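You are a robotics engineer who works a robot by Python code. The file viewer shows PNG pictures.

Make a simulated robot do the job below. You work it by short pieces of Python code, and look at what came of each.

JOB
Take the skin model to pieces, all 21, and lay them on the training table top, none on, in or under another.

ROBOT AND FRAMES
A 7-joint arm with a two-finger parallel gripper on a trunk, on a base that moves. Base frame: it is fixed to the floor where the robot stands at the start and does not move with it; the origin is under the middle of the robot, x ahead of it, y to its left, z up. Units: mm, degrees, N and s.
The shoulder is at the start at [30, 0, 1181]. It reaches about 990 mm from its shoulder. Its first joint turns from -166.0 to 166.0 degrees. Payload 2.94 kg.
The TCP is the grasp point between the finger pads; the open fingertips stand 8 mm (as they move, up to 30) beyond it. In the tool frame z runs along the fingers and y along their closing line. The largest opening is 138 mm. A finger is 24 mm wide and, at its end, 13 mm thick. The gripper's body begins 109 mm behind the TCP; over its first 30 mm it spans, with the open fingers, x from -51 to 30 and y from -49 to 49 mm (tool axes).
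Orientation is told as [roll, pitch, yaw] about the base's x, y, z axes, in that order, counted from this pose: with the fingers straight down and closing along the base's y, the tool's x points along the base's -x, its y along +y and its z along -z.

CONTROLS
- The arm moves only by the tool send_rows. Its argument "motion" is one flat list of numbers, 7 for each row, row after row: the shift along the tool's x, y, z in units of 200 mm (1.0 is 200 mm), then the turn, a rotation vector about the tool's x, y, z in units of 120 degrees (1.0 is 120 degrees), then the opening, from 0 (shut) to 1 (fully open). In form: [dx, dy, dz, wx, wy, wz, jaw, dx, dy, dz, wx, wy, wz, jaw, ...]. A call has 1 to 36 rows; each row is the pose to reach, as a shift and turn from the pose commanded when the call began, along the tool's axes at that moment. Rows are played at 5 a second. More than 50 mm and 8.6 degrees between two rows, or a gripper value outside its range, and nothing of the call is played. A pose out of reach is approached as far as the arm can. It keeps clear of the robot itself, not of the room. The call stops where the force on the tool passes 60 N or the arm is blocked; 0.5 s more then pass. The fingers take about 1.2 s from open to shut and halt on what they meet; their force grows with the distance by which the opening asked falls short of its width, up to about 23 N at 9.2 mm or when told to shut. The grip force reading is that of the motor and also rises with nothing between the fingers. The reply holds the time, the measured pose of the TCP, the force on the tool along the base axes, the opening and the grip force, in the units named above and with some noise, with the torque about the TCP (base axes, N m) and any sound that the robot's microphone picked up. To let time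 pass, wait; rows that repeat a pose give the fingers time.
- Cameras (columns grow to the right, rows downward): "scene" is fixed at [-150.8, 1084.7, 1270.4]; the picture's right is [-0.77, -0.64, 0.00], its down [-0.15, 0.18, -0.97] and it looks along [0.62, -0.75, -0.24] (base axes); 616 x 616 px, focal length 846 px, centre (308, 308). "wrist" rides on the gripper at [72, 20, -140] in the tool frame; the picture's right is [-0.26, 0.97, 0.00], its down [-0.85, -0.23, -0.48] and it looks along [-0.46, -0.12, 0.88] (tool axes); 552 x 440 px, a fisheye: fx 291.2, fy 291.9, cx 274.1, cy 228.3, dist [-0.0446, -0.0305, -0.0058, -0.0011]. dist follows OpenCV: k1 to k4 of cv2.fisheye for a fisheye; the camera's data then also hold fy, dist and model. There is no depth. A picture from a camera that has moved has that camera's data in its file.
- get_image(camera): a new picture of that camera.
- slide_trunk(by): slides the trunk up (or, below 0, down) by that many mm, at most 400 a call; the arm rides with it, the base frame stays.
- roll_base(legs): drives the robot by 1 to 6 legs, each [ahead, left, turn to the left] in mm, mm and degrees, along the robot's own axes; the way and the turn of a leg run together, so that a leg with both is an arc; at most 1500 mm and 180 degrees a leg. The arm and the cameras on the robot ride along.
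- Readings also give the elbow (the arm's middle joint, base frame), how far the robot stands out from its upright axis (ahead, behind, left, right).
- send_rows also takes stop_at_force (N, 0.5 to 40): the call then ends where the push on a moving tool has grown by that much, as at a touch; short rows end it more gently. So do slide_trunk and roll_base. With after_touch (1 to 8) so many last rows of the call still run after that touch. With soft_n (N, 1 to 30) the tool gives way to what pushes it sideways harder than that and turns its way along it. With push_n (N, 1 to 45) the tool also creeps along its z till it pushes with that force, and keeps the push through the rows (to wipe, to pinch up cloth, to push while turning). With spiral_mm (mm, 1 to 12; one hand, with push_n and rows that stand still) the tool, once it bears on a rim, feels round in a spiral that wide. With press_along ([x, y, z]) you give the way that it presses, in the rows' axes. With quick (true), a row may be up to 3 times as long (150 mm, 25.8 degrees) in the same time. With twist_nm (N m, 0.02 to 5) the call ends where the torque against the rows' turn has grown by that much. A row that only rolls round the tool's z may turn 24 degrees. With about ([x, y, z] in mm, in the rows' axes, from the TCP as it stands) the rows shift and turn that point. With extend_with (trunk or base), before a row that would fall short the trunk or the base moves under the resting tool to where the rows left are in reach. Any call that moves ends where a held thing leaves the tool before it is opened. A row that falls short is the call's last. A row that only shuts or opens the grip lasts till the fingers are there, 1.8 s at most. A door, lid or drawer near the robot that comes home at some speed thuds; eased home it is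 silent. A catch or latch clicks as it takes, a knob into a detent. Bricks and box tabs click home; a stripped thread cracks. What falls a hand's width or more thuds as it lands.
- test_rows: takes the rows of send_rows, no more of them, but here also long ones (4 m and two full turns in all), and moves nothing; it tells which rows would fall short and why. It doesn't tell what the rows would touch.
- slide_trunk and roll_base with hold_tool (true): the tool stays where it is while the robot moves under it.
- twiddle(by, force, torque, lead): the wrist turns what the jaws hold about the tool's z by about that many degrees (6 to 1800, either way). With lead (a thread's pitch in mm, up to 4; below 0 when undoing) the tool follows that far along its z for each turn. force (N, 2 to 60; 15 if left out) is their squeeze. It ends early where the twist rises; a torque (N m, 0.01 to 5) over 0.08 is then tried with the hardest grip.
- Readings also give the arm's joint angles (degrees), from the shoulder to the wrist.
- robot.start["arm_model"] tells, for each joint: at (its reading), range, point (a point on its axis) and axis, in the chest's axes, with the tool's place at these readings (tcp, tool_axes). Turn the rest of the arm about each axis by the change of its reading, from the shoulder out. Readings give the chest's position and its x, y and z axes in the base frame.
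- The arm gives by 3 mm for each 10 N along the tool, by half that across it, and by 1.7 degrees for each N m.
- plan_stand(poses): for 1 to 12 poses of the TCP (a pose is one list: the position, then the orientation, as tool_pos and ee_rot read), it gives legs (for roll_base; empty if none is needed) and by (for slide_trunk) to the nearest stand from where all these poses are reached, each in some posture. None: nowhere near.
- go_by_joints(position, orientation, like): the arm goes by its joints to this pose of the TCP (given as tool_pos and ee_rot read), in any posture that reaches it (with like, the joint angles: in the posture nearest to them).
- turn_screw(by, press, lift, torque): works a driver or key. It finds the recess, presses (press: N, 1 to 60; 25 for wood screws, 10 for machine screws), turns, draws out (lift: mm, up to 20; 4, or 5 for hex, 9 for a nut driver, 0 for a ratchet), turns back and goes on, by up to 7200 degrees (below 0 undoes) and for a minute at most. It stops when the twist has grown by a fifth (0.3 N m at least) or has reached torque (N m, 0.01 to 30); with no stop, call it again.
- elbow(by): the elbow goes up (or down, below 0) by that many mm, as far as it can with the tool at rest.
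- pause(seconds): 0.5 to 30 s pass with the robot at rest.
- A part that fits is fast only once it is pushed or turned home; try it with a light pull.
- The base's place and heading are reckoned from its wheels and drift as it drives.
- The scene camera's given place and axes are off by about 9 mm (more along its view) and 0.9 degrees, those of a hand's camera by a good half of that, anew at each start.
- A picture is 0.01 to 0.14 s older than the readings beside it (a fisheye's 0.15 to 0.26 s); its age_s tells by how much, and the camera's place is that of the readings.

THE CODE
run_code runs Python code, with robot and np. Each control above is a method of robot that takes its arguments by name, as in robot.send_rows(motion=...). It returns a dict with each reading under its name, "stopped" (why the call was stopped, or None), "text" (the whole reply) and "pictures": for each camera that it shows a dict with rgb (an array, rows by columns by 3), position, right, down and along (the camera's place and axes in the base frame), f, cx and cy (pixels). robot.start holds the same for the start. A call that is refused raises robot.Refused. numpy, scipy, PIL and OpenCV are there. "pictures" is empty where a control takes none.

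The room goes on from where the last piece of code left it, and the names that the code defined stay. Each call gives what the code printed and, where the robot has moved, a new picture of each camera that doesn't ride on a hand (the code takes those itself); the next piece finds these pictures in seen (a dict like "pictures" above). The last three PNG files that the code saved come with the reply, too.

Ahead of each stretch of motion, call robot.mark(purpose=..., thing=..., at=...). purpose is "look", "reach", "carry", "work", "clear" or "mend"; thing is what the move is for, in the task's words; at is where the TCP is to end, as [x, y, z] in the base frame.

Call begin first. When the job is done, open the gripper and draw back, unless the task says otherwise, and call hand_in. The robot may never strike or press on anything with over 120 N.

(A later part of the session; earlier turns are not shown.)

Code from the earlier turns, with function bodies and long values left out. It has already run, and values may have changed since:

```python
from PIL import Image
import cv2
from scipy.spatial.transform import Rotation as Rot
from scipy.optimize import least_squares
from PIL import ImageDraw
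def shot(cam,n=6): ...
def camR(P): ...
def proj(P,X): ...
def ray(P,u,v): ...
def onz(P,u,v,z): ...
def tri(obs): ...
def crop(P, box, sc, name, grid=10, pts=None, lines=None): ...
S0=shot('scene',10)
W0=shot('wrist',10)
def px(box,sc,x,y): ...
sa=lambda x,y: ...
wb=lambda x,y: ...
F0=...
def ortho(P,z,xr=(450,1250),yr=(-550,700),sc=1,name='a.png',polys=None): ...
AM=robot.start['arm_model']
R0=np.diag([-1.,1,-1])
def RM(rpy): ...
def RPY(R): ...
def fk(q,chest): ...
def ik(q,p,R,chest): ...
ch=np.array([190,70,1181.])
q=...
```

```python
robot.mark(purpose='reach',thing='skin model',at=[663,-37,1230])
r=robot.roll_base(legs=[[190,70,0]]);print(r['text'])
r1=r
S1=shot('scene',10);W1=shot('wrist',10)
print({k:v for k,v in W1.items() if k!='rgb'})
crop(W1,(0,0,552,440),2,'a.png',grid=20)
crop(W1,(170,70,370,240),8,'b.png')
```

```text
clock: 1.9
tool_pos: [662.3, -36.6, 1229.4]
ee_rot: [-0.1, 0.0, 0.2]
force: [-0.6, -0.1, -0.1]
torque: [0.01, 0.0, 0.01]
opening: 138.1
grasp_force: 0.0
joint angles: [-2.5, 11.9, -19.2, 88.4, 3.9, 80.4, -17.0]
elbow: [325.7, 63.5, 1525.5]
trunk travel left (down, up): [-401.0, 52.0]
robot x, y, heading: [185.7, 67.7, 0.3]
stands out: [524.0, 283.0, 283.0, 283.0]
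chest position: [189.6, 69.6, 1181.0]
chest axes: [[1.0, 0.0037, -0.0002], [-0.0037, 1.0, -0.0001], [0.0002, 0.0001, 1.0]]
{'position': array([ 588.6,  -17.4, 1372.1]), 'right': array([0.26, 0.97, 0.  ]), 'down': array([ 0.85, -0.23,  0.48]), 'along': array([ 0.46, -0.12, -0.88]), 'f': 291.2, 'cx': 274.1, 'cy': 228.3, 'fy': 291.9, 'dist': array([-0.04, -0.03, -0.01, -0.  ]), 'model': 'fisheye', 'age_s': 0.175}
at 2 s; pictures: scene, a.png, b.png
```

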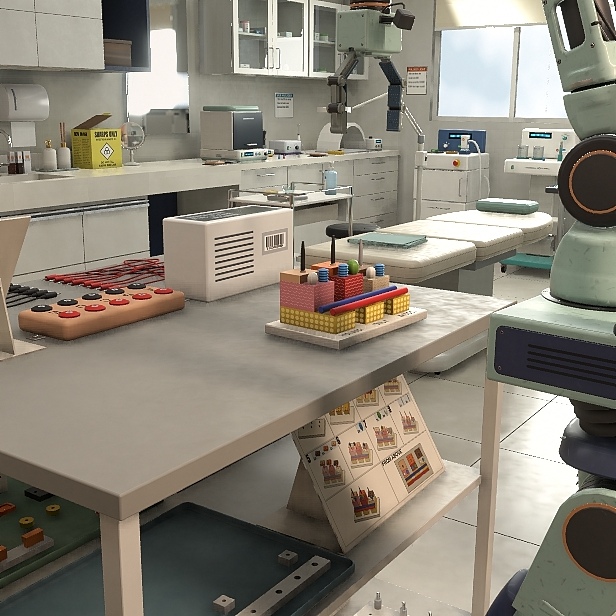

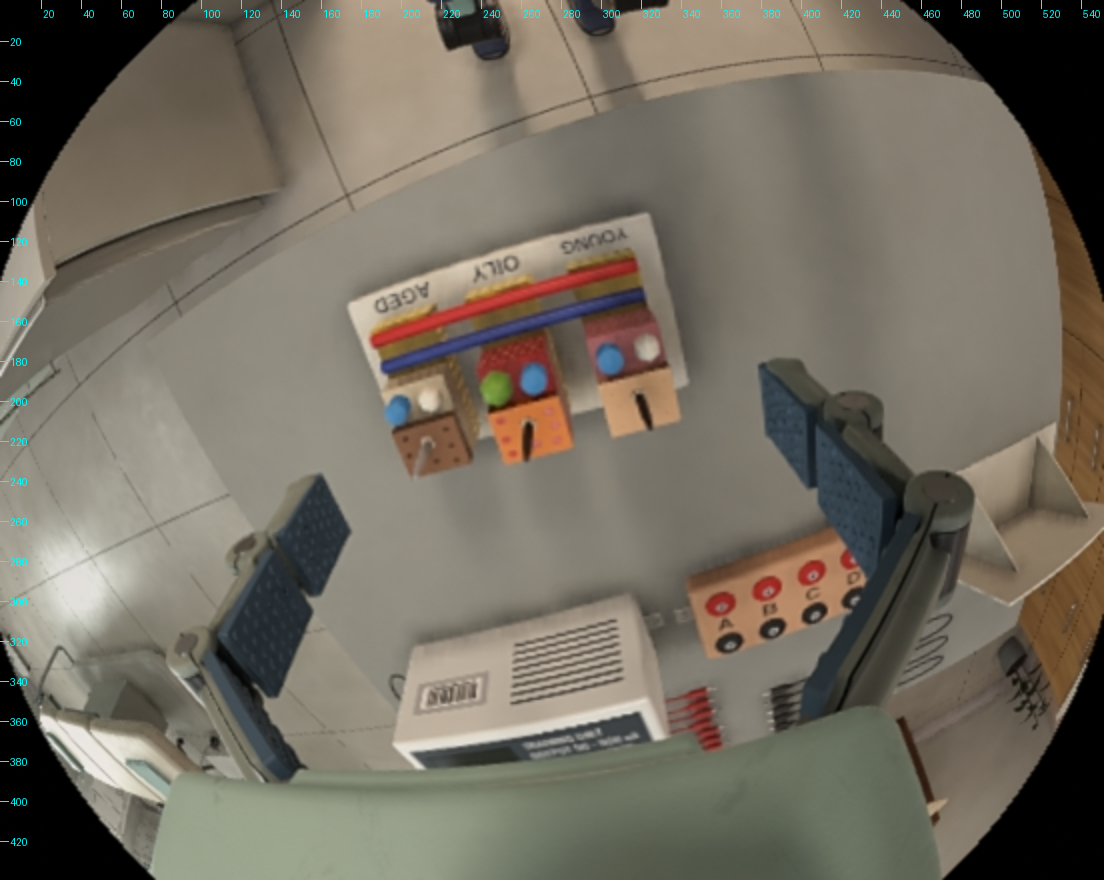

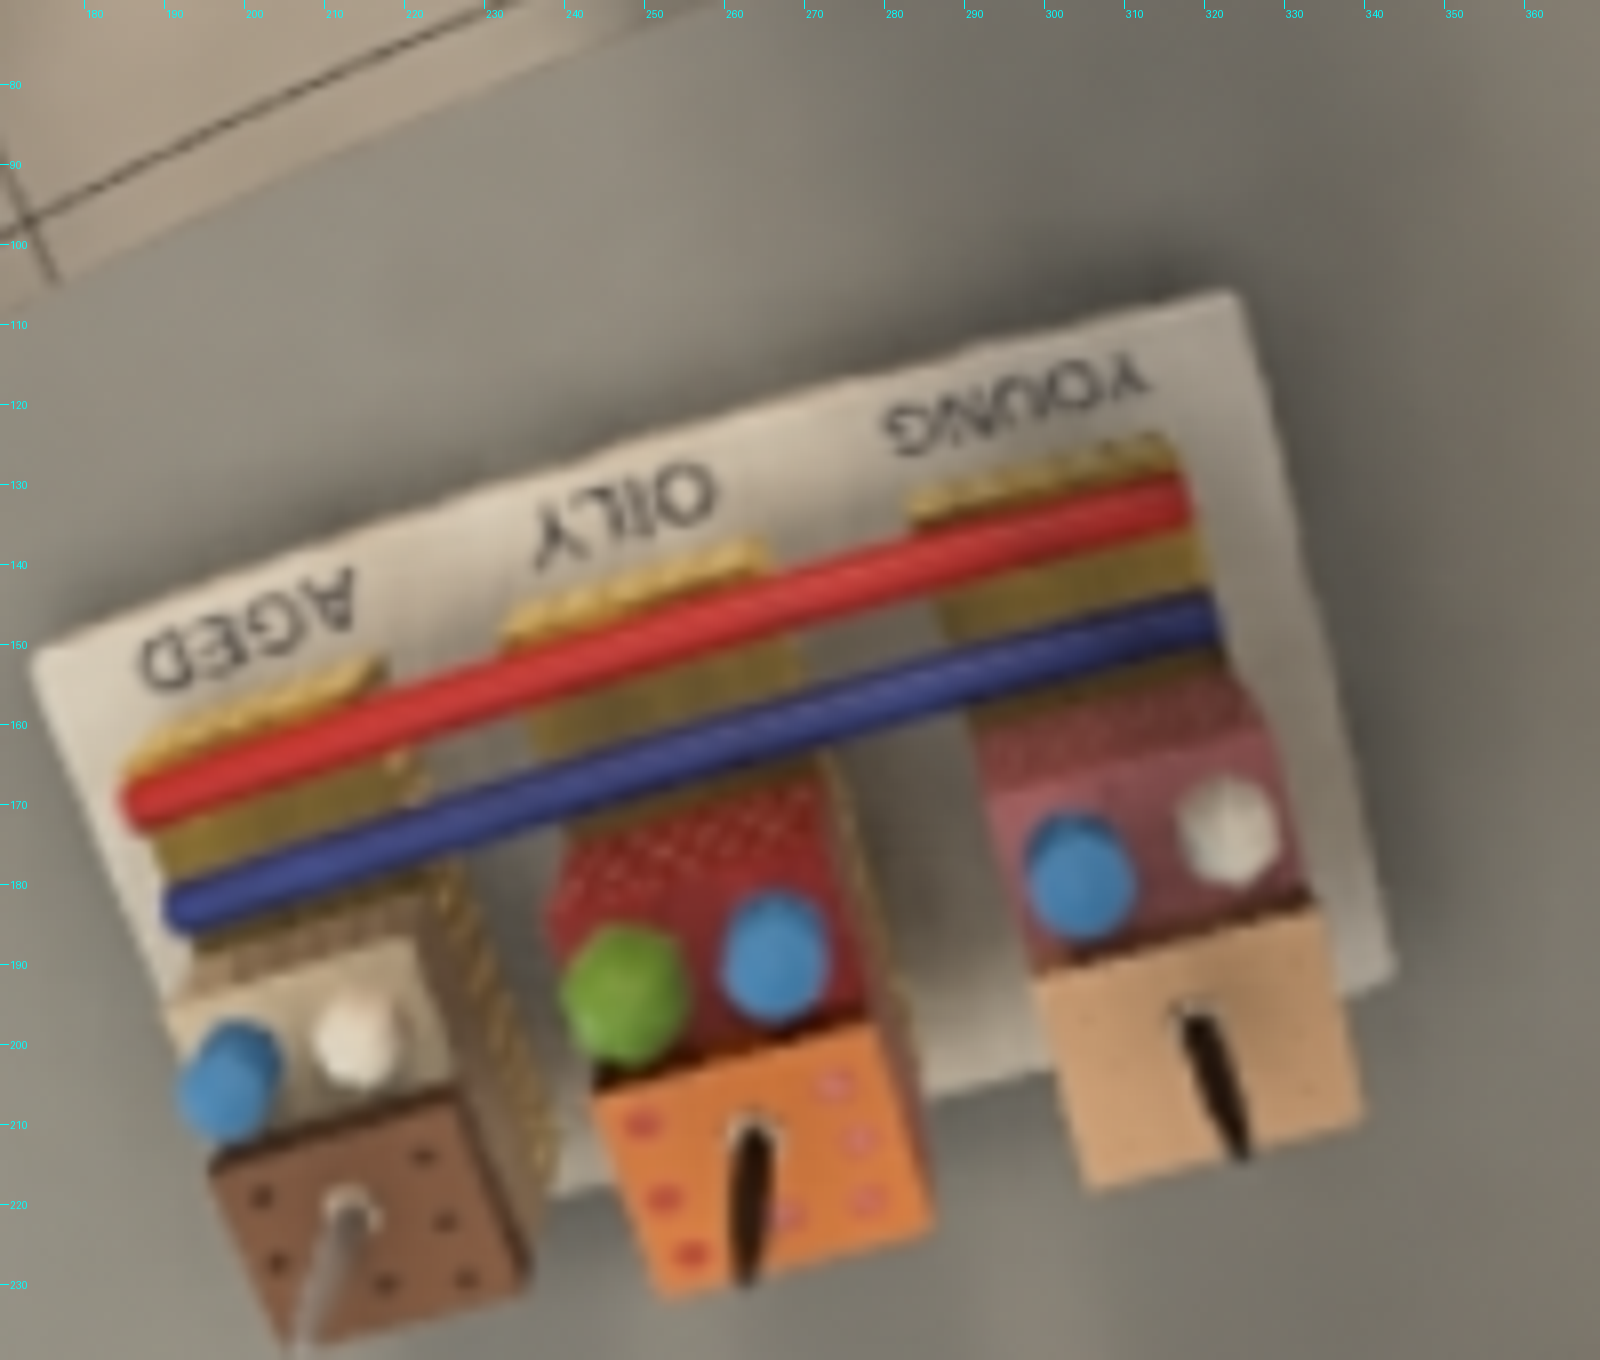

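```python
from scipy.spatial.transform import Slerp
for i in range(4):
    P=robot.get_image(camera='wrist')['pictures']['wrist'];print(P['position'].tolist(),P['along'].tolist())
print(r1['tool_pos'],r1['ee_rot'])
class St: pass
C=St(); C.p=np.array([662.5,-36.3,1230.0]);C.R=RM([0,0,0.2]);C.j=138.;C.last=r1
def plan(wps,tau=0.4,w=39.):
    # wps: (p,R,opening mm,speed mm/s); None keeps the last value
    ps=[C.p];Rs=[C.R];js=[C.j];ts=[0.]
    for p,R,j,v in wps:
        p=ps[-1] if p is None else np.array(p,float);R=Rs[-1] if R is None else R;j=js[-1] if j is None else j
        a=np.degrees(Rot.from_matrix(Rs[-1].T@R).magnitude())
        ts.append(ts[-1]+max(np.linalg.norm(p-ps[-1])/v,a/w,abs(j-js[-1])/110,0.02));ps.append(p);Rs.append(R);js.append(j)
    ts=np.array(ts);n=int(np.ceil((ts[-1]+tau)/.2-1e-6));ts*=(n*.2-tau)/ts[-1]
    sl=Slerp(ts,Rot.from_matrix(Rs));ps=np.array(ps);out=[]
    for k in range(1,n+1):
        tt=np.clip(np.linspace(k*.2-tau,k*.2,21),0,ts[-1])
        out.append((np.array([np.interp(tt,ts,ps[:,i]).mean() for i in range(3)]),sl(tt).mean().as_matrix(),np.interp(tt,ts,js).mean()))
    return out
def rows(path):
    m=[]
    for p,R,j in path:
        m+=list(C.R.T@(p-C.p)/200)+list(np.degrees(Rot.from_matrix(C.R.T@R).as_rotvec())/120)+[float(np.clip(j/138,0,1))]
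    return [float(x) for x in m]
LOG=[]
def play(path,**kw):
    r=robot.send_rows(motion=rows(path),**kw)
    C.p,C.R,C.j=path[-1];C.last=r
    e=np.array(r['tool_pos'])-C.p;er=np.degrees(Rot.from_matrix(RM(r['ee_rot'])@C.R.T).as_rotvec())
    std=('clock','tool_pos','ee_rot','force','torque','opening','grasp_force','joint angles','elbow','trunk travel','robot x','stands out','chest')
    extra=[l for l in r['text'].split('\n') if not l.startswith(std)]
    print('t',r['clock'],'pos',r['tool_pos'],'err',e.round(1),er.round(1),'F',r['force'],'op',r['opening'],'gf',r['grasp_force'],'q',np.round(r['joint angles']),r['stopped'] or '',extra or '')
    LOG.append((C.p.copy(),C.R.copy(),{k:v for k,v in r.items() if k!='pictures'}))
    if r['stopped']:
        C.p=np.array(r['tool_pos']);C.R=RM(r['ee_rot'])
    return r
def go(wps,tau=0.4,**kw): return play(plan(wps,tau),**kw)
def mark(pu,th,at): robot.mark(purpose=pu,thing=th,at=[round(float(x),1) for x in at])
Rh=RM([0,65,90.7])
pre=np.array([760.3,3.7,1018])-Rh[:,2]*(30+28)
path=plan([(pre-Rh[:,2]*30+[0,0,15],RM([0,60,84]),32,220),(pre,Rh,32,100)])
for p,R,j in path: print(p.round(0),RPY(R).round(0),round(j),(p+R[:,2]*30).round(0))
print(robot.test_rows(motion=rows(path))['text'])
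```

```text
[588.6, -17.4, 1372.1] [0.4604, -0.1225, -0.8793]
[588.6, -17.4, 1372.1] [0.4604, -0.1225, -0.8793]
[588.6, -17.4, 1372.1] [0.4604, -0.1225, -0.8793]
[588.6, -17.4, 1372.1] [0.4604, -0.1225, -0.8793]
[662.3, -36.6, 1229.4] [-0.1, 0.0, 0.2]
[ 664.  -34. 1227.] [-1.  1.  2.] 136 [ 664.  -34. 1197.]
[ 670.  -27. 1218.] [-3.  4.  6.] 130 [ 668.  -29. 1188.]
[ 677.  -18. 1205.] [-6.  8. 11.] 122 [ 674.  -22. 1176.]
[ 685.   -9. 1193.] [-8. 12. 17.] 114 [ 680.  -15. 1164.]
[ 692.    0. 1181.] [-10.  17.  22.] 105 [ 686.   -8. 1153.]
[ 700.   10. 1169.] [-12.  22.  27.] 97 [ 693.   -1. 1141.]
[ 707.   19. 1156.] [-13.  27.  33.] 89 [ 700.    6. 1130.]
[ 715.   28. 1144.] [-14.  32.  38.] 81 [ 707.   13. 1119.]
[ 722.   37. 1132.] [-14.  37.  44.] 73 [ 714.   20. 1108.]
[ 729.   46. 1120.] [-13.  42.  50.] 65 [ 722.   27. 1098.]
[ 737.   56. 1107.] [-12.  47.  57.] 57 [ 730.   34. 1087.]
[ 744.   65. 1095.] [-10.  51.  64.] 48 [ 739.   42. 1077.]
[ 752.   74. 1083.] [-6. 56. 73.] 40 [ 747.   50. 1066.]
[ 757.   77. 1070.] [-2. 60. 82.] 34 [ 755.   52. 1055.]
[ 759.   70. 1057.] [-0. 62. 87.] 32 [ 758.   43. 1043.]
[ 760.   60. 1046.] [-0. 64. 90.] 32 [ 760.   33. 1033.]
[ 760.   56. 1043.] [ 0. 65. 91.] 32 [ 760.   29. 1030.]
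every row is in reach
at 2 s; pictures: scene
```

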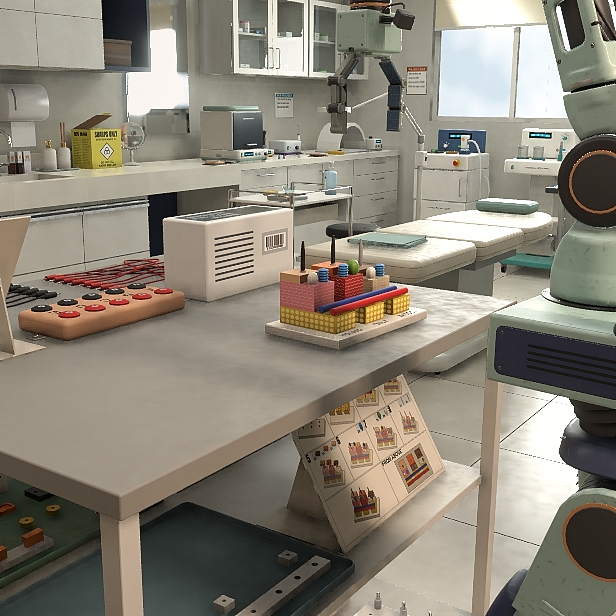

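```python
mark('reach','hair of the skin model (young)',pre)
r2=play(path)
S2=shot('scene',10);W2=shot('wrist',10);P2=(C.p.copy(),C.R.copy())
print(r2['text']);print(W2['position'],C.R.T@(W2['position']-C.p))
crop(W2,(0,0,552,440),3,'a.png',grid=20)
crop(S2,(190,170,370,300),8,'b.png')
```

```text
t 5.7 pos [760.0, 56.3, 1041.8] err [ 0.3  0.  -0.7] [-0.   0.2 -0.2] F [-0.8, 1.0, 0.5] op 32.3 gf 0.1 q [-30.  53. -11.  80. -50.  84. -46.]  ["joints allow a turn about the tool's z of: [280.0, -130.0]"]
clock: 5.7
tool_pos: [760.0, 56.3, 1041.8]
ee_rot: [0.5, 65.0, 91.0]
force: [-0.8, 1.0, 0.5]
torque: [0.01, -0.03, -0.01]
opening: 32.3
grasp_force: 0.1
joint angles: [-30.1, 53.4, -10.8, 80.2, -49.7, 83.8, -45.9]
elbow: [489.5, 220.4, 1367.4]
joints allow a turn about the tool's z of: [280.0, -130.0]
trunk travel left (down, up): [-401.0, 52.0]
robot x, y, heading: [190.8, 70.2, 0.1]
stands out: [619.0, 283.0, 285.0, 283.0]
chest position: [189.9, 69.8, 1181.0]
chest axes: [[1.0, 0.0037, 0.0001], [-0.0037, 1.0, 0.0], [-0.0001, 0.0, 1.0]]
[ 740.8  152.5 1168.7] [  73.6    17.68 -140.75]
at 6 s; pictures: scene, a.png, b.png
```

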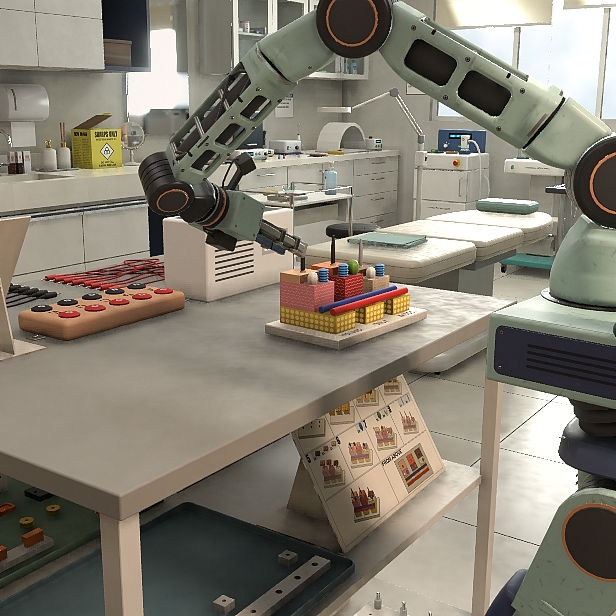

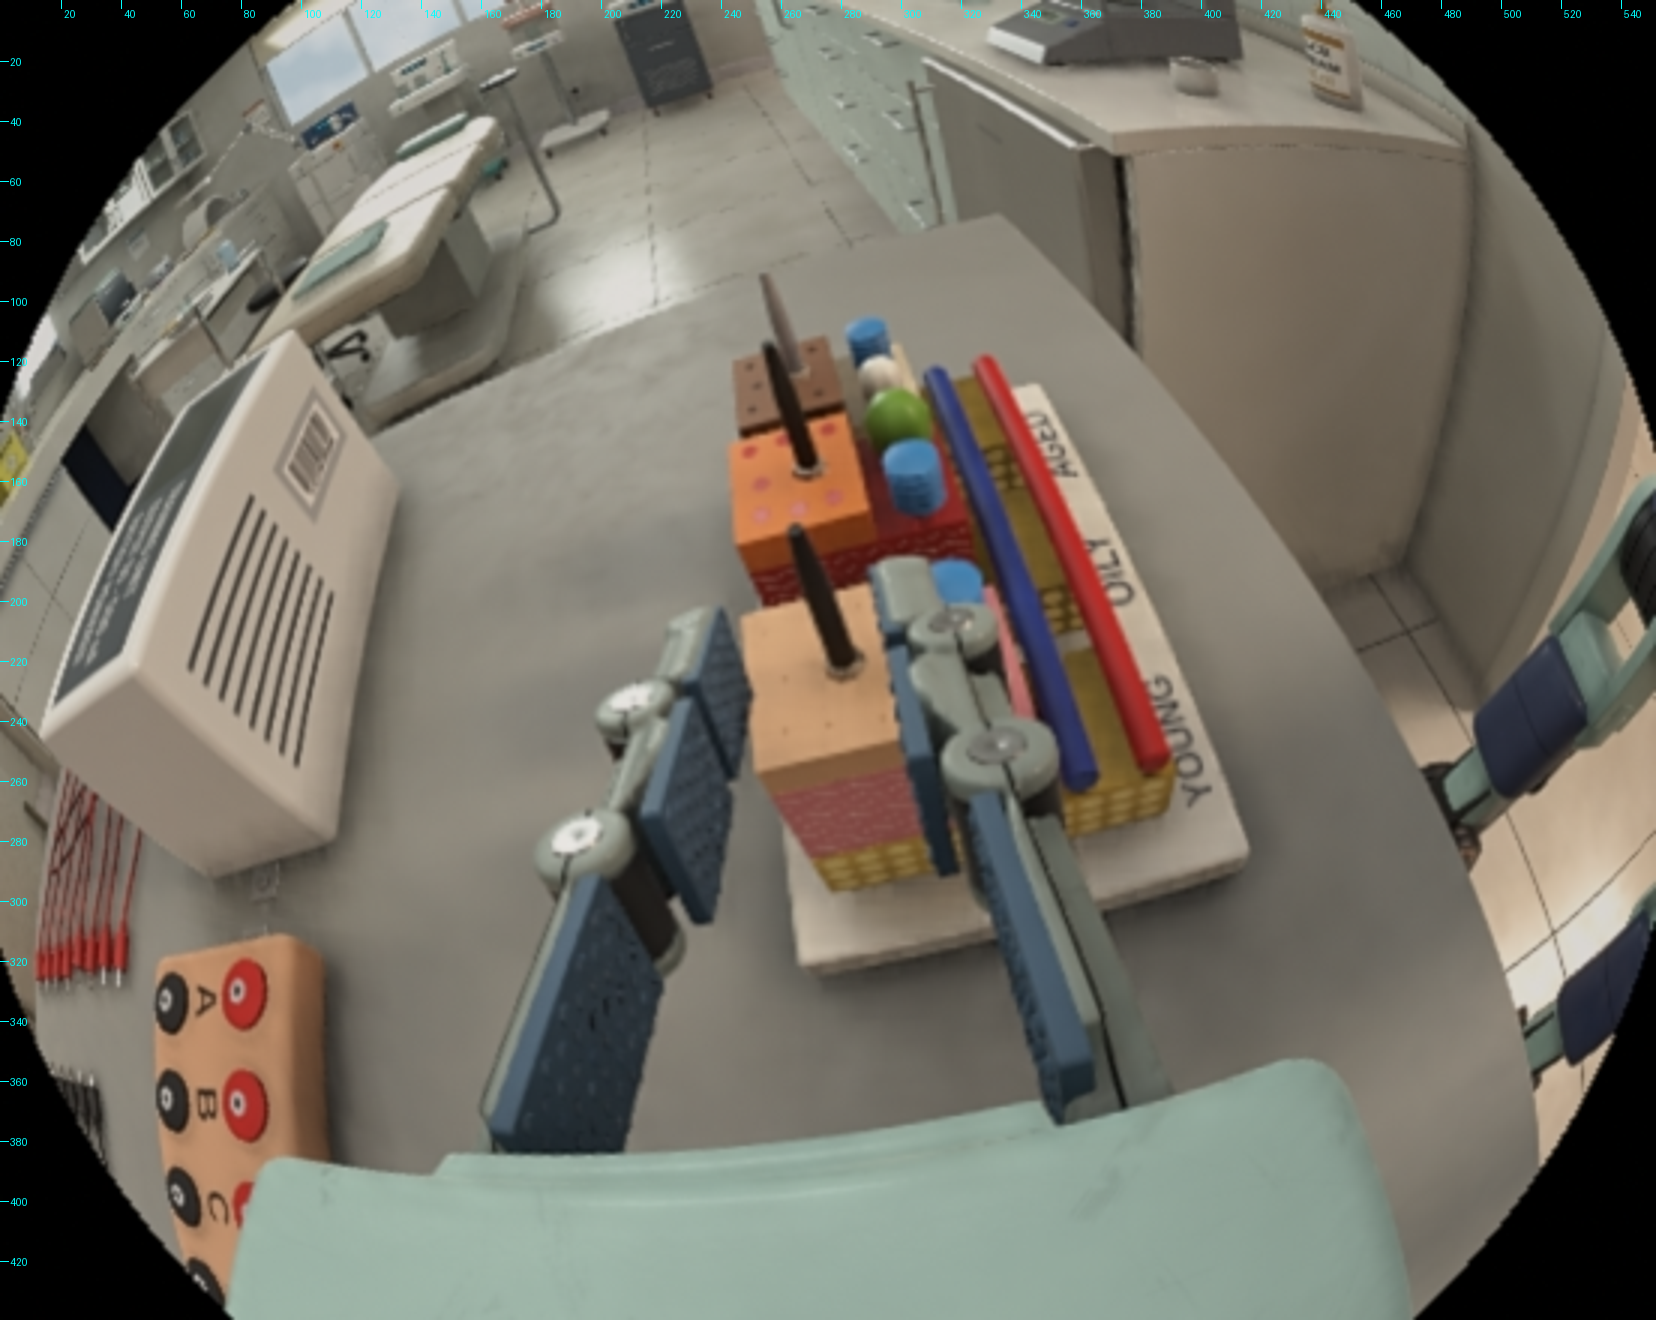

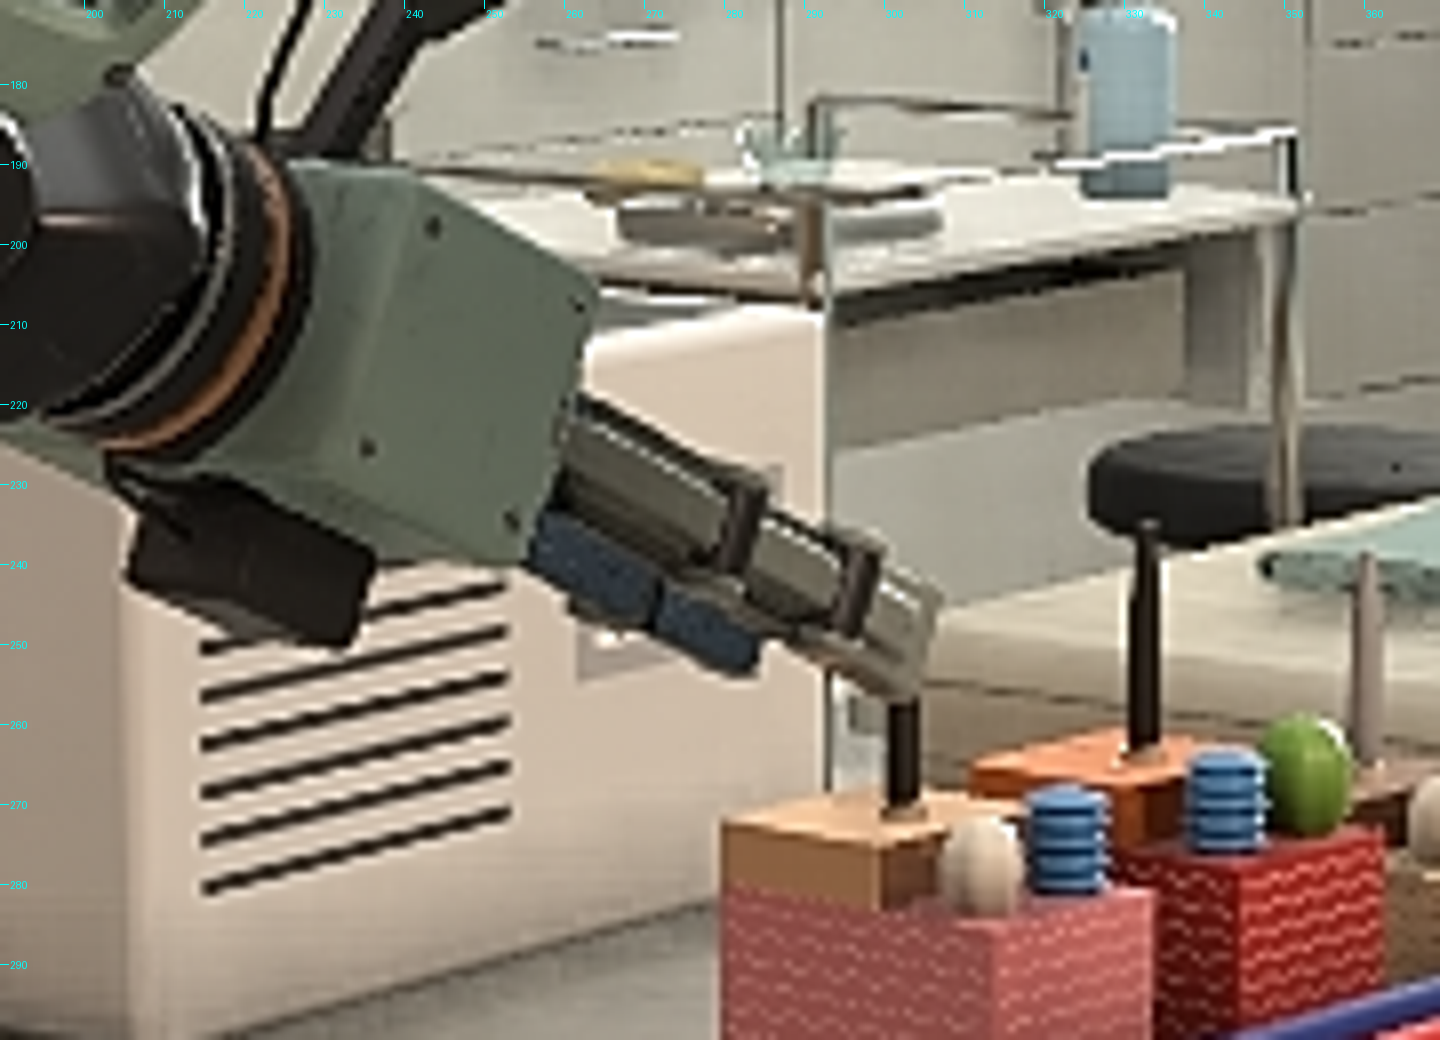

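```python
crop(W2,(210,80,430,335),6,'a.png')
A=Image.new('RGB',(1500,800))
crop(W1,(115,225,190,305),10,'t.png');A.paste(Image.open('t.png'),(0,0))
crop(W1,(370,170,445,250),10,'t.png');A.paste(Image.open('t.png'),(750,0));A.save('b.png')
crop(S1,(315,40,425,145),10,'c.png')
```

```text
at 6 s; pictures: t.png, b.png, c.png
```

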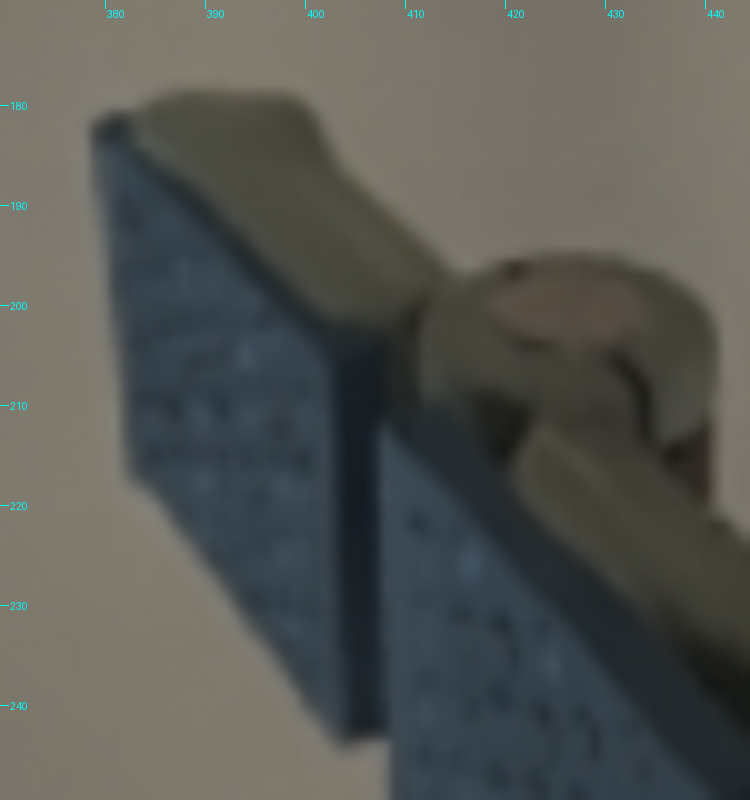

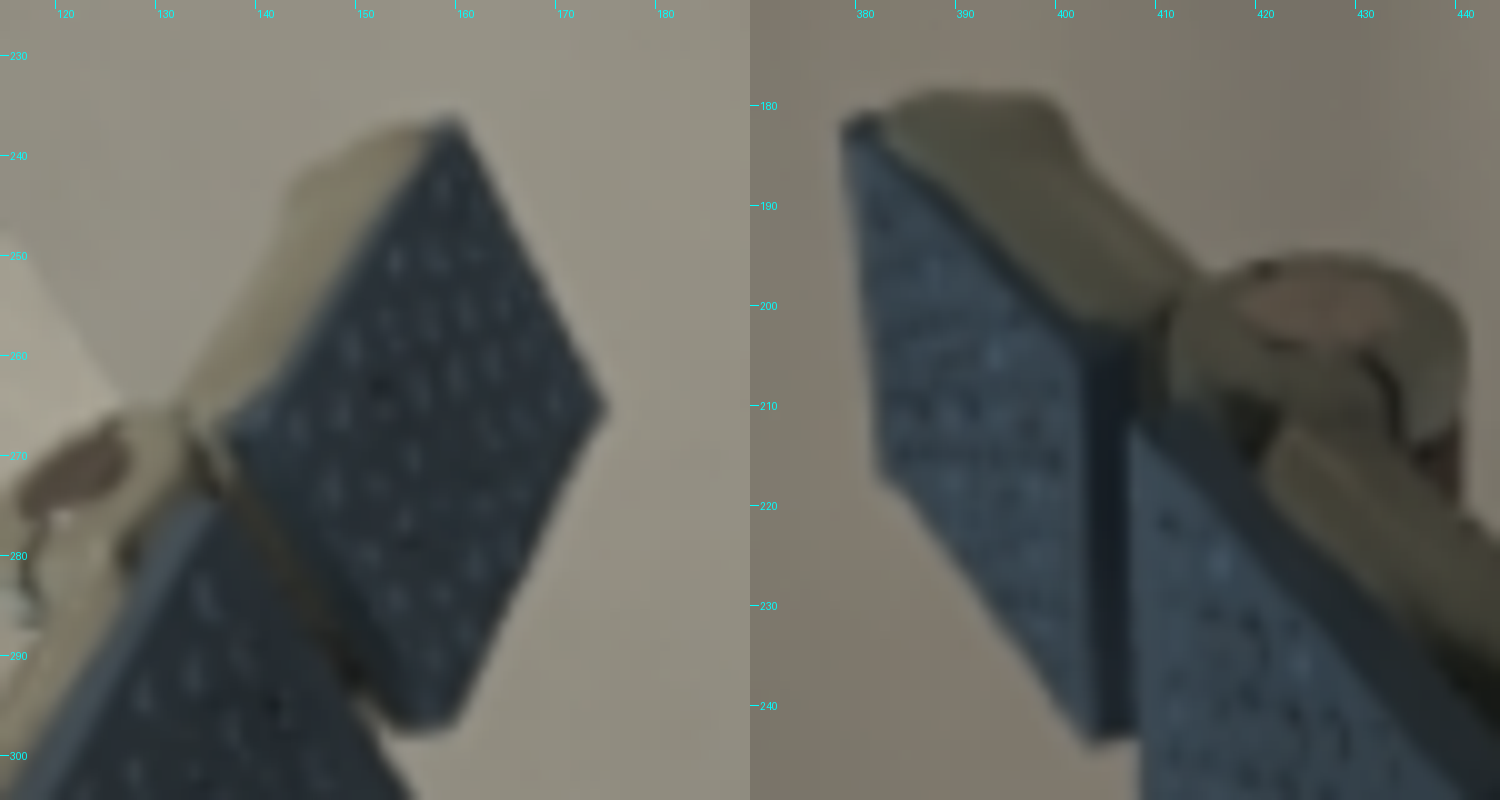

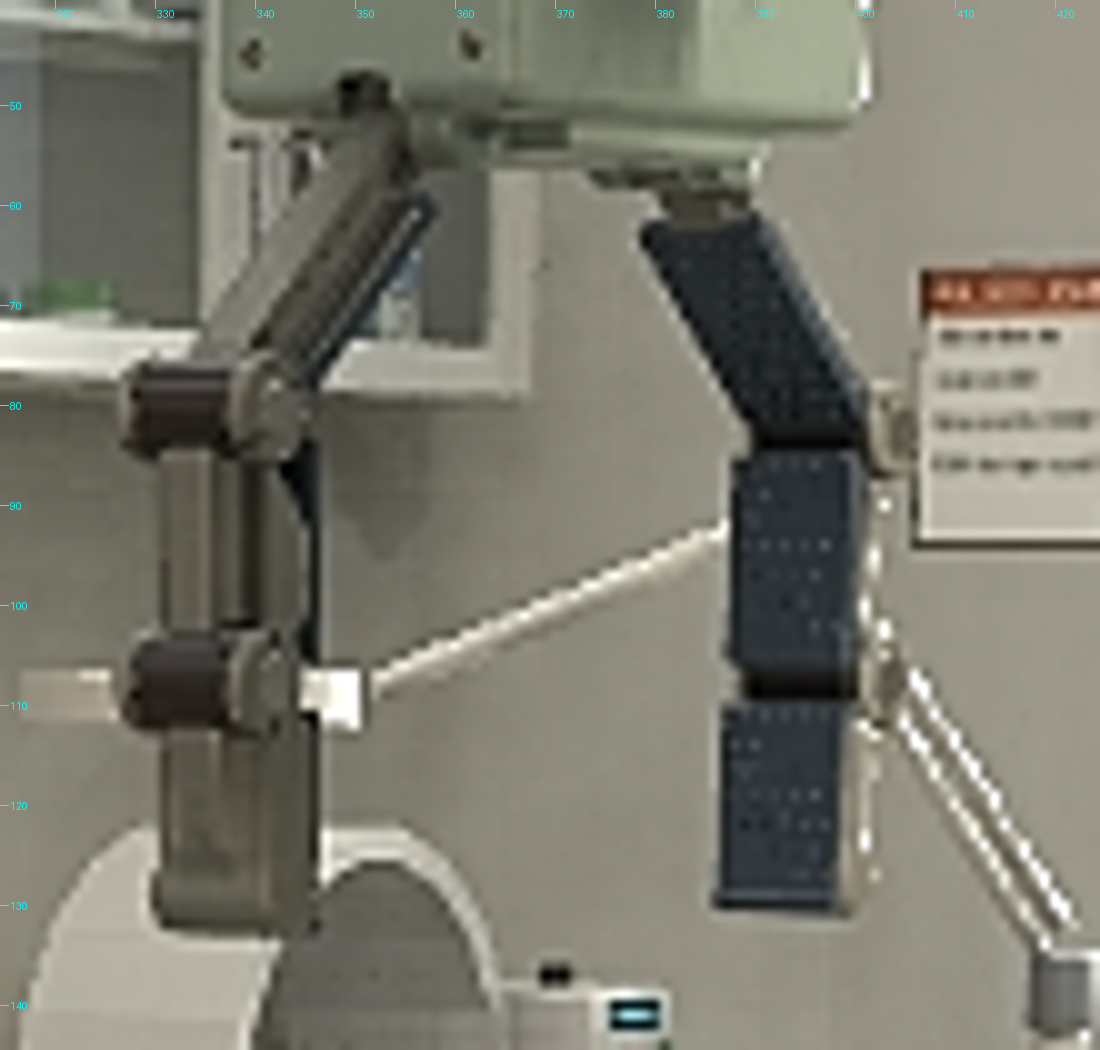

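View /workdir/runs/start0/a.png

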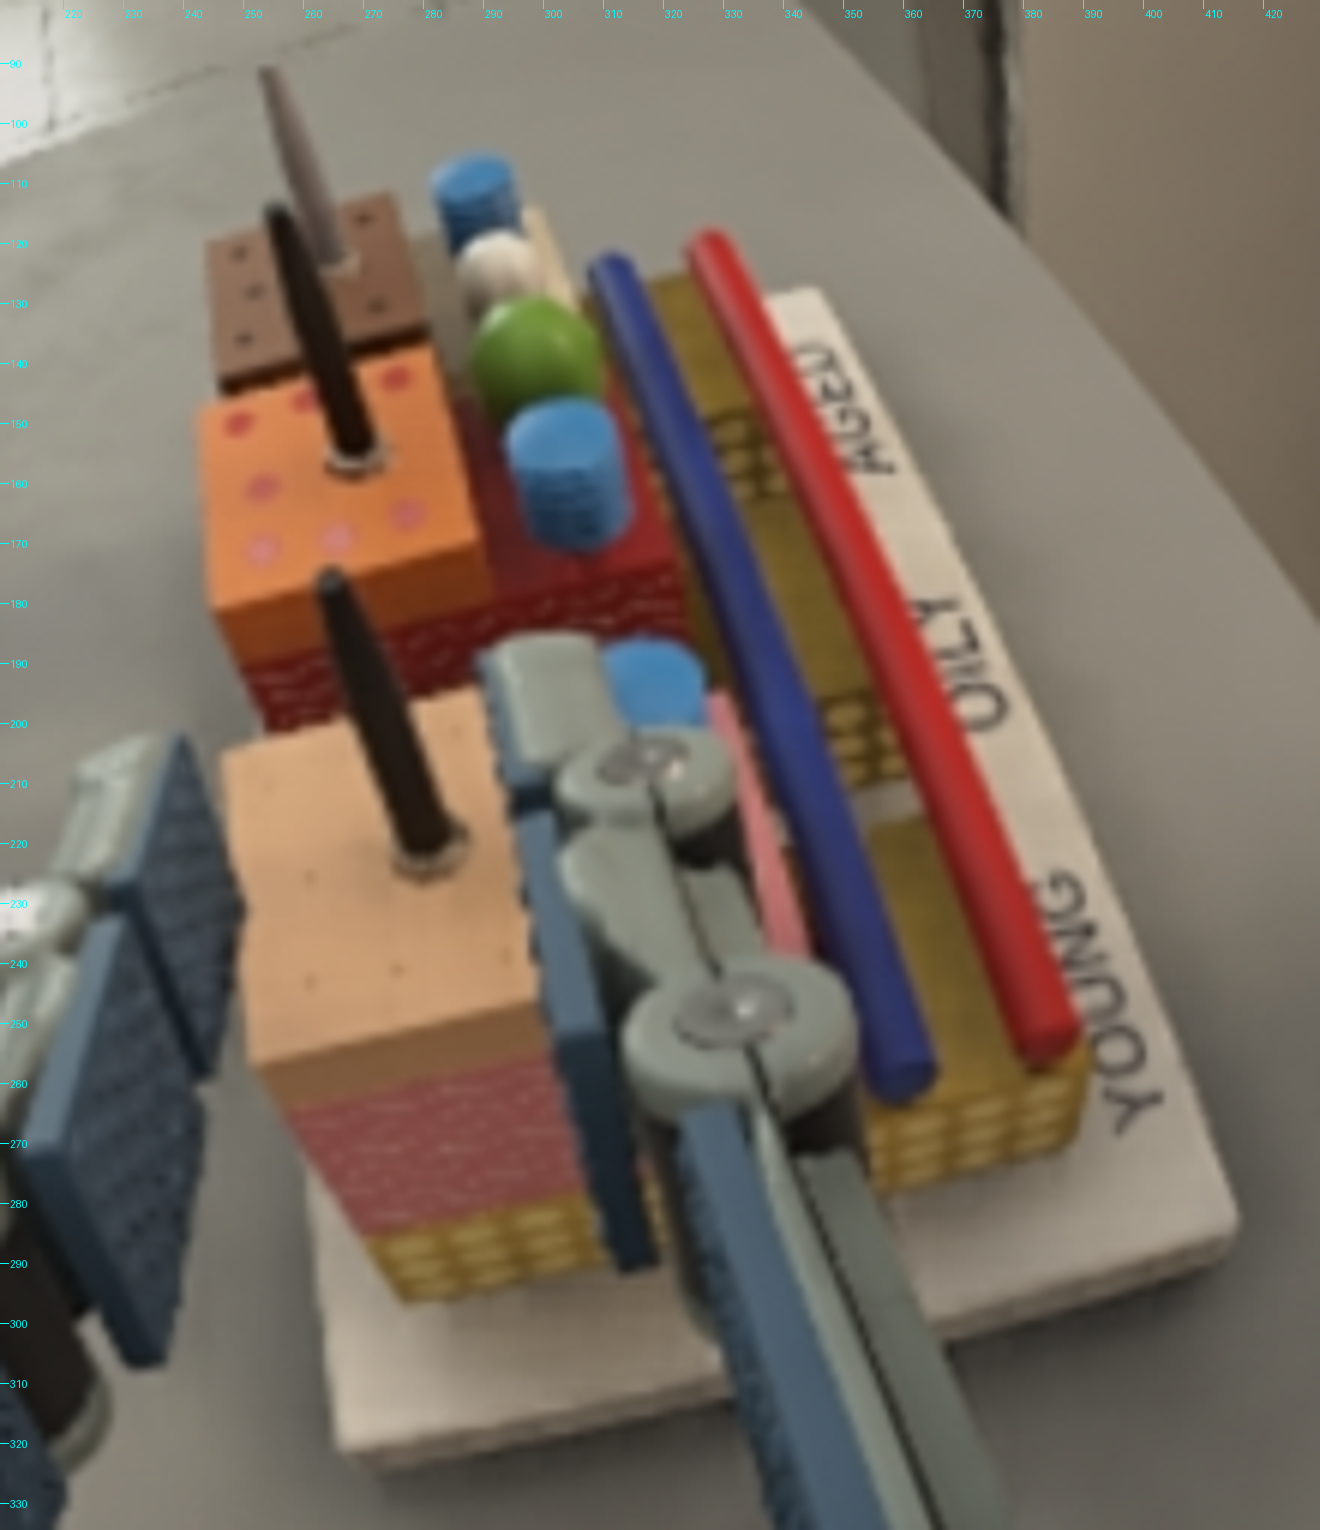

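```python
w1=lambda x,y:px((170,70),8,x,y); w2=lambda x,y:px((210,80),6,x,y)
# nominal hand-eye
Rs_=RM(r2['ee_rot']); HE_t=Rs_.T@(W2['position']-np.array(r2['tool_pos'])); HE_R=Rs_.T@camR(W2).T
print(HE_t, RM(r1['ee_rot']).T@(W1['position']-np.array(r1['tool_pos'])), R0.T@(W0['position']-np.array(robot.start['tool_pos'])))
par0=dict(x0=(728,20),y0=(-80,20),zt=(877,20),psi=(.7,3),pit=(84,3),w=(54,3),Lf=(120,3),Ld=(74,3),Le=(45,3),hb=(16,3),hf=(30,3),hd=(42,3),hdA=(28,3),he=(14,3),hx=(33,3),hh=(53,3),gx=(0,3),gy=(14,3),bh=(21,3),bxf=(80,5),bxb=(80,5),by=(135,5),e138=(8,.6),e32=(29.7,1),pw=(11.5,1))
def mp(m,name):
    k,*a=name.split('_')
    if k=='board':
        l=[-m['bxf'] if a[0][0]=='f' else m['bxb'],m['by']*(1 if a[0][1]=='l' else -1),m['hb'] if a[0][2]=='t' else 0]
    else:
        c=k[-1];k=k[:-1];yc=m['pit']*{'N':1,'O':0,'A':-1}[c]
        z1=m['hb'];z2=z1+m['hf'];z3=z2+(m['hdA'] if c=='A' else m['hd']);z4=z3+m['he'];xb=m['Lf']/2
        if k in('fat','der','epi'):
            L,zb,zt={'fat':(m['Lf'],z1,z2),'der':(m['Ld'],z2,z3),'epi':(m['Le'],z3,z4)}[k]
            l=[{'f':xb-L,'b':xb,'c':xb-L/2}[a[0][0]],yc+m['w']/2*{'l':1,'r':-1,'c':0}[a[0][1]],zt if a[0][2]=='t' else zb]
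        elif k=='hair': l=[m['hx'],yc,z4+(m['hh'] if a[0]=='tip' else 0)]
        elif k=='blue': l=[m['gx'],yc+m['gy']*(1 if c=='O' else -1),z3+(m['bh'] if a[0]=='t' else 0)]
        elif k=='egg': l=[m['gx'],yc-m['gy']*(1 if c=='O' else -1),z3]
    return Rot.from_euler('z',m['psi'],degrees=True).apply(l)+[m['x0'],m['y0'],m['zt']]
OBS={
'S':{k:sa(*v) for k,v in dict(hairN_tip=(384,88),hairO_tip=(628,42),hairA_tip=(847,70),hairN_b=(384,333),hairO_b=(624,275),board_frt=(1378,645),board_frb=(1377,708),board_flt=(668,887),board_flb=(668,960),board_blt=(79,760),board_blb=(79,826),blueN_t=(548,314),blueO_t=(706,277),blueA_t=(998,275),epiN_flt=(361,366),epiN_flb=(361,430),epiN_blt=(201,345),epiN_blb=(200,406),epiO_blt=(450,288),epiO_flt=(607,309),fatN_flb=(648,833),fatN_frb=(801,782),fatO_flb=(886,755),fatO_frb=(1025,708),fatA_flb=(1103,682),fatA_frb=(1233,638),fatN_blb=(201,741),fatN_blt=(200,606),derN_flb=(472,655),derA_frt=(1075,364),derA_flt=(945,399),derN_frt=(635,412),derO_frt=(864,346)).items()},
'W0':{k:wb(*v) for k,v in dict(hairN_tip=(1231,950),hairO_tip=(853,1052),hairA_tip=(463,1080),hairN_b=(1166,790),hairO_b=(815,888),hairA_b=(455,925),board_frt=(109,403),blueN_t=(1101,712),blueO_t=(856,778),blueA_t=(362,846),epiN_flt=(1275,705),epiN_blt=(1282,846),epiN_brt=(1066,908),epiN_frt=(1047,764),epiO_blt=(945,940),epiO_flt=(918,798),epiO_frt=(685,858),epiO_brt=(723,994),epiA_brt=(377,1020),epiA_blt=(592,971),fatN_flb=(1138,238),fatN_frb=(922,290),fatO_flb=(803,326),fatO_frb=(580,378),fatA_flb=(457,412),fatA_frb=(237,466)).items()},
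'W1':{k:w1(*v) for k,v in dict(board_frt=(27,655),board_flt=(1237,286),board_blt=(1397,977),hairN_tip=(1243,1153),hairO_tip=(746,1280),hairN_b=(1197,1023),hairO_b=(755,1134),hairA_b=(350,1214),blueN_t=(1083,890),blueO_t=(774,968),blueA_t=(225,1096),epiN_flt=(1320,908),epiN_frt=(1032,980),epiN_brt=(1088,1194),epiN_blt=(1366,1120),epiO_flt=(872,1022),epiO_frt=(592,1097),epiO_brt=(661,1304),epiO_blt=(936,1232),epiA_flt=(457,1100),epiA_frt=(208,1172),epiA_blt=(527,1291),derN_frt=(980,798),derN_flt=(1272,724),derA_flt=(413,935),derA_frt=(165,1005)).items()},
'W2':{k:w2(*v) for k,v in dict(hairN_tip=(331,579),hairO_tip=(276,208),hairA_tip=(268,68),hairN_b=(430,848),hairO_b=(355,456),hairA_b=(332,260),epiN_blt=(251,1066),epiN_brt=(222,753),epiO_blt=(214,612),epiO_brt=(198,408),epiO_frt=(432,345),epiO_flt=(476,540),epiO_flb=(494,595),epiA_brt=(205,241),epiA_frt=(393,191),epiA_flt=(428,325),epiA_blt=(218,380),blueO_t=(560,440),blueA_t=(473,178),board_blt=(337,1453),board_flt=(1242,1222),board_frt=(818,286),fatN_blb=(404,1304),fatN_blt=(362,1240),epiN_blb=(281,1112)).items()}}
VIEW={'W0':(np.array([472.7,-106.7,1230.1]),RM([0,0,0]),2.5,.3),'W1':(np.array([662.4,-36.5,1229.7]),RM([-.03,0,.2]),.5,.12),'W2':(np.array([759.9,56.3,1042.0]),RM([.2,65,90.8]),.5,.12)}
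fl=lambda x,y:px((115,225),10,x,y); fr=lambda x,y:px((370,170),10,x-750,y)
# (sign x, y, ext name, pixel)
FW=[(1,-69,'e138',fl(461,117)),(-1,-69,'e138',fl(610,408)),(1,69,'e138',fr(839,125)),(-1,69,'e138',fr(876,474)),(1,-16.1,'e32',w2(185,733)),(-1,-16.1,'e32',w2(247,910)),(1,16.1,'e32',w2(477,655))]
s1=lambda x,y:px((315,40),10,x,y); s0=lambda x,y:px((440,0),7,x,y)
FS=[('W1',-1,-69,'e138',s1(716,911)),('W1',1,-69,'e138',s1(835,914)),('W0',-1,-69,'e138',s0(503,931)),('W0',1,-69,'e138',s0(598,934))]
def mkcam(P,pos,Rc):
    P=dict(P);P['position']=pos;P['right'],P['down'],P['along']=Rc.T;return P
rv=lambda v:Rot.from_rotvec(np.radians(v)).as_matrix()
def BA():
    global M,HT,HR,SC,VP
    names=list(par0);vn=list(VIEW);n=len(names)
    sig=np.r_[[par0[k][1] for k in names],[4]*3,[.5]*3,[8]*3,[.8]*3,np.ravel([[VIEW[v][2]]*3+[VIEW[v][3]]*3 for v in vn])]
    def un(x):
        x=x*sig;m={k:par0[k][0]+x[i] for i,k in enumerate(names)}
        ht=HE_t+x[n:n+3];hr=rv(x[n+3:n+6])@HE_R
        sc=mkcam(S0,S0['position']+x[n+6:n+9],rv(x[n+9:n+12])@camR(S0).T)
        vp={v:(VIEW[v][0]+x[n+12+6*i:n+15+6*i],rv(x[n+15+6*i:n+18+6*i])@VIEW[v][1]) for i,v in enumerate(vn)}
        return m,ht,hr,sc,vp
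    def res(x,show=False):
        m,ht,hr,sc,vp=un(x);out=[x]
        for v,o in OBS.items():
            P=sc if v=='S' else mkcam(W0,vp[v][0]+vp[v][1]@ht,vp[v][1]@hr)
            e=proj(P,[mp(m,k) for k in o])-np.array(list(o.values()));out.append(e.ravel()/.4)
            if show: print(v,'rms',np.sqrt((e**2).mean()).round(2),[(k,q.round(1)) for k,q in zip(o,e) if abs(q).max()>1])
        e=proj(mkcam(W0,ht,hr),[[s*m['pw'],y,m[k]] for s,y,k,u in FW])-np.array([f[3] for f in FW]);out.append(e.ravel()/.6)
        if show:print(e.round(1).tolist())
        e=proj(sc,[vp[v][0]+vp[v][1]@[s*m['pw'],y,m[k]] for v,s,y,k,u in FS])-np.array([f[4] for f in FS]);out.append(e.ravel()/.5)
        if show:print(e.round(1).tolist())
        return np.concatenate(out)
    s=least_squares(res,np.zeros(len(sig)),loss='soft_l1',f_scale=2);res(s.x,True)
    sd=np.sqrt(np.diag(np.linalg.inv(s.jac.T@s.jac)))*sig
    M,HT,HR,SC,VP=un(s.x)
    print({k:(round(float(M[k]),1),round(float(sd[i]),1)) for i,k in enumerate(names)});print((s.x*sig)[n:].reshape(-1,6));print(HT)
BA()
```

```text
[  74.22   18.75 -140.95] [  73.63   19.21 -142.73] [  74.6   18.2 -140.6]
S rms 0.36 [('board_frt', array([ 0.3, -1. ])), ('board_blt', array([-0.2, -1. ]))]
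W0 rms 0.32 []
W1 rms 0.32 []
W2 rms 0.44 [('hairA_b', array([0.5, 1.9]))]
[[-0.1, -0.1], [-0.2, -0.4], [0.0, 0.1], [0.0, -0.1], [0.1, -0.5], [0.4, 0.1], [-0.4, 0.2]]
[[0.1, -0.4], [-0.1, -0.3], [-0.4, 0.2], [-0.4, 0.2]]
{'x0': (728.1, 0.6), 'y0': (-75.2, 0.7), 'zt': (884.5, 1.2), 'psi': (1.1, 0.1), 'pit': (83.4, 0.3), 'w': (53.7, 0.3), 'Lf': (119.2, 0.5), 'Ld': (74.4, 0.4), 'Le': (43.7, 0.2), 'hb': (16.2, 0.5), 'hf': (30.2, 0.5), 'hd': (43.9, 0.6), 'hdA': (27.8, 0.6), 'he': (13.8, 0.3), 'hx': (32.0, 0.3), 'hh': (52.5, 0.3), 'gx': (-1.0, 0.3), 'gy': (14.0, 0.2), 'bh': (19.7, 0.4), 'bxf': (84.1, 0.4), 'bxb': (74.0, 0.5), 'by': (133.8, 0.5), 'e138': (8.0, 0.5), 'e32': (29.3, 0.7), 'pw': (11.7, 0.2)}
[[ 5.66  5.67 -2.1   0.1  -0.82 -0.12]
 [-1.68 -9.7  -1.25 -0.31  0.14  0.4 ]
 [-0.39 -1.29 -0.94 -0.06  0.02  0.06]
 [-0.   -0.12 -0.05 -0.09 -0.06 -0.03]
 [ 0.03  0.2   0.09 -0.01  0.06 -0.05]]
[  79.88   24.42 -143.05]
at 6 s; pictures: none, as the robot has not moved
```

```python
def ext(o): return 29.7-(68-np.sqrt(68**2-((o-38)/2)**2))
def wcam(n=6):
    P=shot('wrist',n);r=C.last
    p=(C.p+np.array(r['tool_pos']))/2;R=Rot.from_matrix([C.R,RM(r['ee_rot'])]).mean().as_matrix()
    P=mkcam(P,p+R@HT,R@HR);P['tp']=p;P['tR']=R;return P
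def scam(n=6):
    P=dict(SC);P['rgb']=shot('scene',n)['rgb'];return P
def grip(j): return play([(C.p,C.R,j)])
Z=np.array([0,0,1.])
def axes():
    Rz=Rot.from_euler('z',M['psi'],degrees=True).as_matrix();return Rz[:,0],Rz[:,1]
def hair_grasp(c,cc=7.):
    ex,ey=axes();R=RM([0,65,90+M['psi']])
    corner=mp(M,'hair%s_b'%c)+Z*36-ey*cc
    return corner-R@[12,0,ext(8)],R
g,Rh=hair_grasp('N');print(g)
mark('reach','hair of the skin model (young)',g)
go([(g,Rh,26,70)])
grip(0)
Wg=wcam();crop(Wg,(200,130,360,290),6,'a.png',pts=[C.p+C.R@[s*12,t*4,ext(8)] for s in(-1,1) for t in(-1,1)]+[mp(M,'hairN_tip'),mp(M,'hairO_tip'),mp(M,'hairO_b')])
```

```text
[ 758.12   32.21 1025.62]
t 6.9 pos [759.7, 32.5, 1024.6] err [ 1.6  0.3 -1. ] [0.1 0.2 0. ] F [-0.8, 0.8, 0.1] op 27.8 gf 0.0 q [-29.  54. -12.  83. -51.  80. -44.]  ["joints allow a turn about the tool's z of: [280.0, -130.0]"]
t 7.7 pos [759.8, 32.5, 1024.5] err [ 1.7  0.3 -1.1] [ 0.1  0.2 -0.1] F [-0.8, 0.4, -0.3] op 7.5 gf 23.3 q [-29.  54. -12.  83. -51.  80. -44.]  ['mean force: [0.04, -0.24, 0.22]', "joints allow a turn about the tool's z of: [280.0, -130.0]"]
at 8 s; pictures: scene, a.png
```

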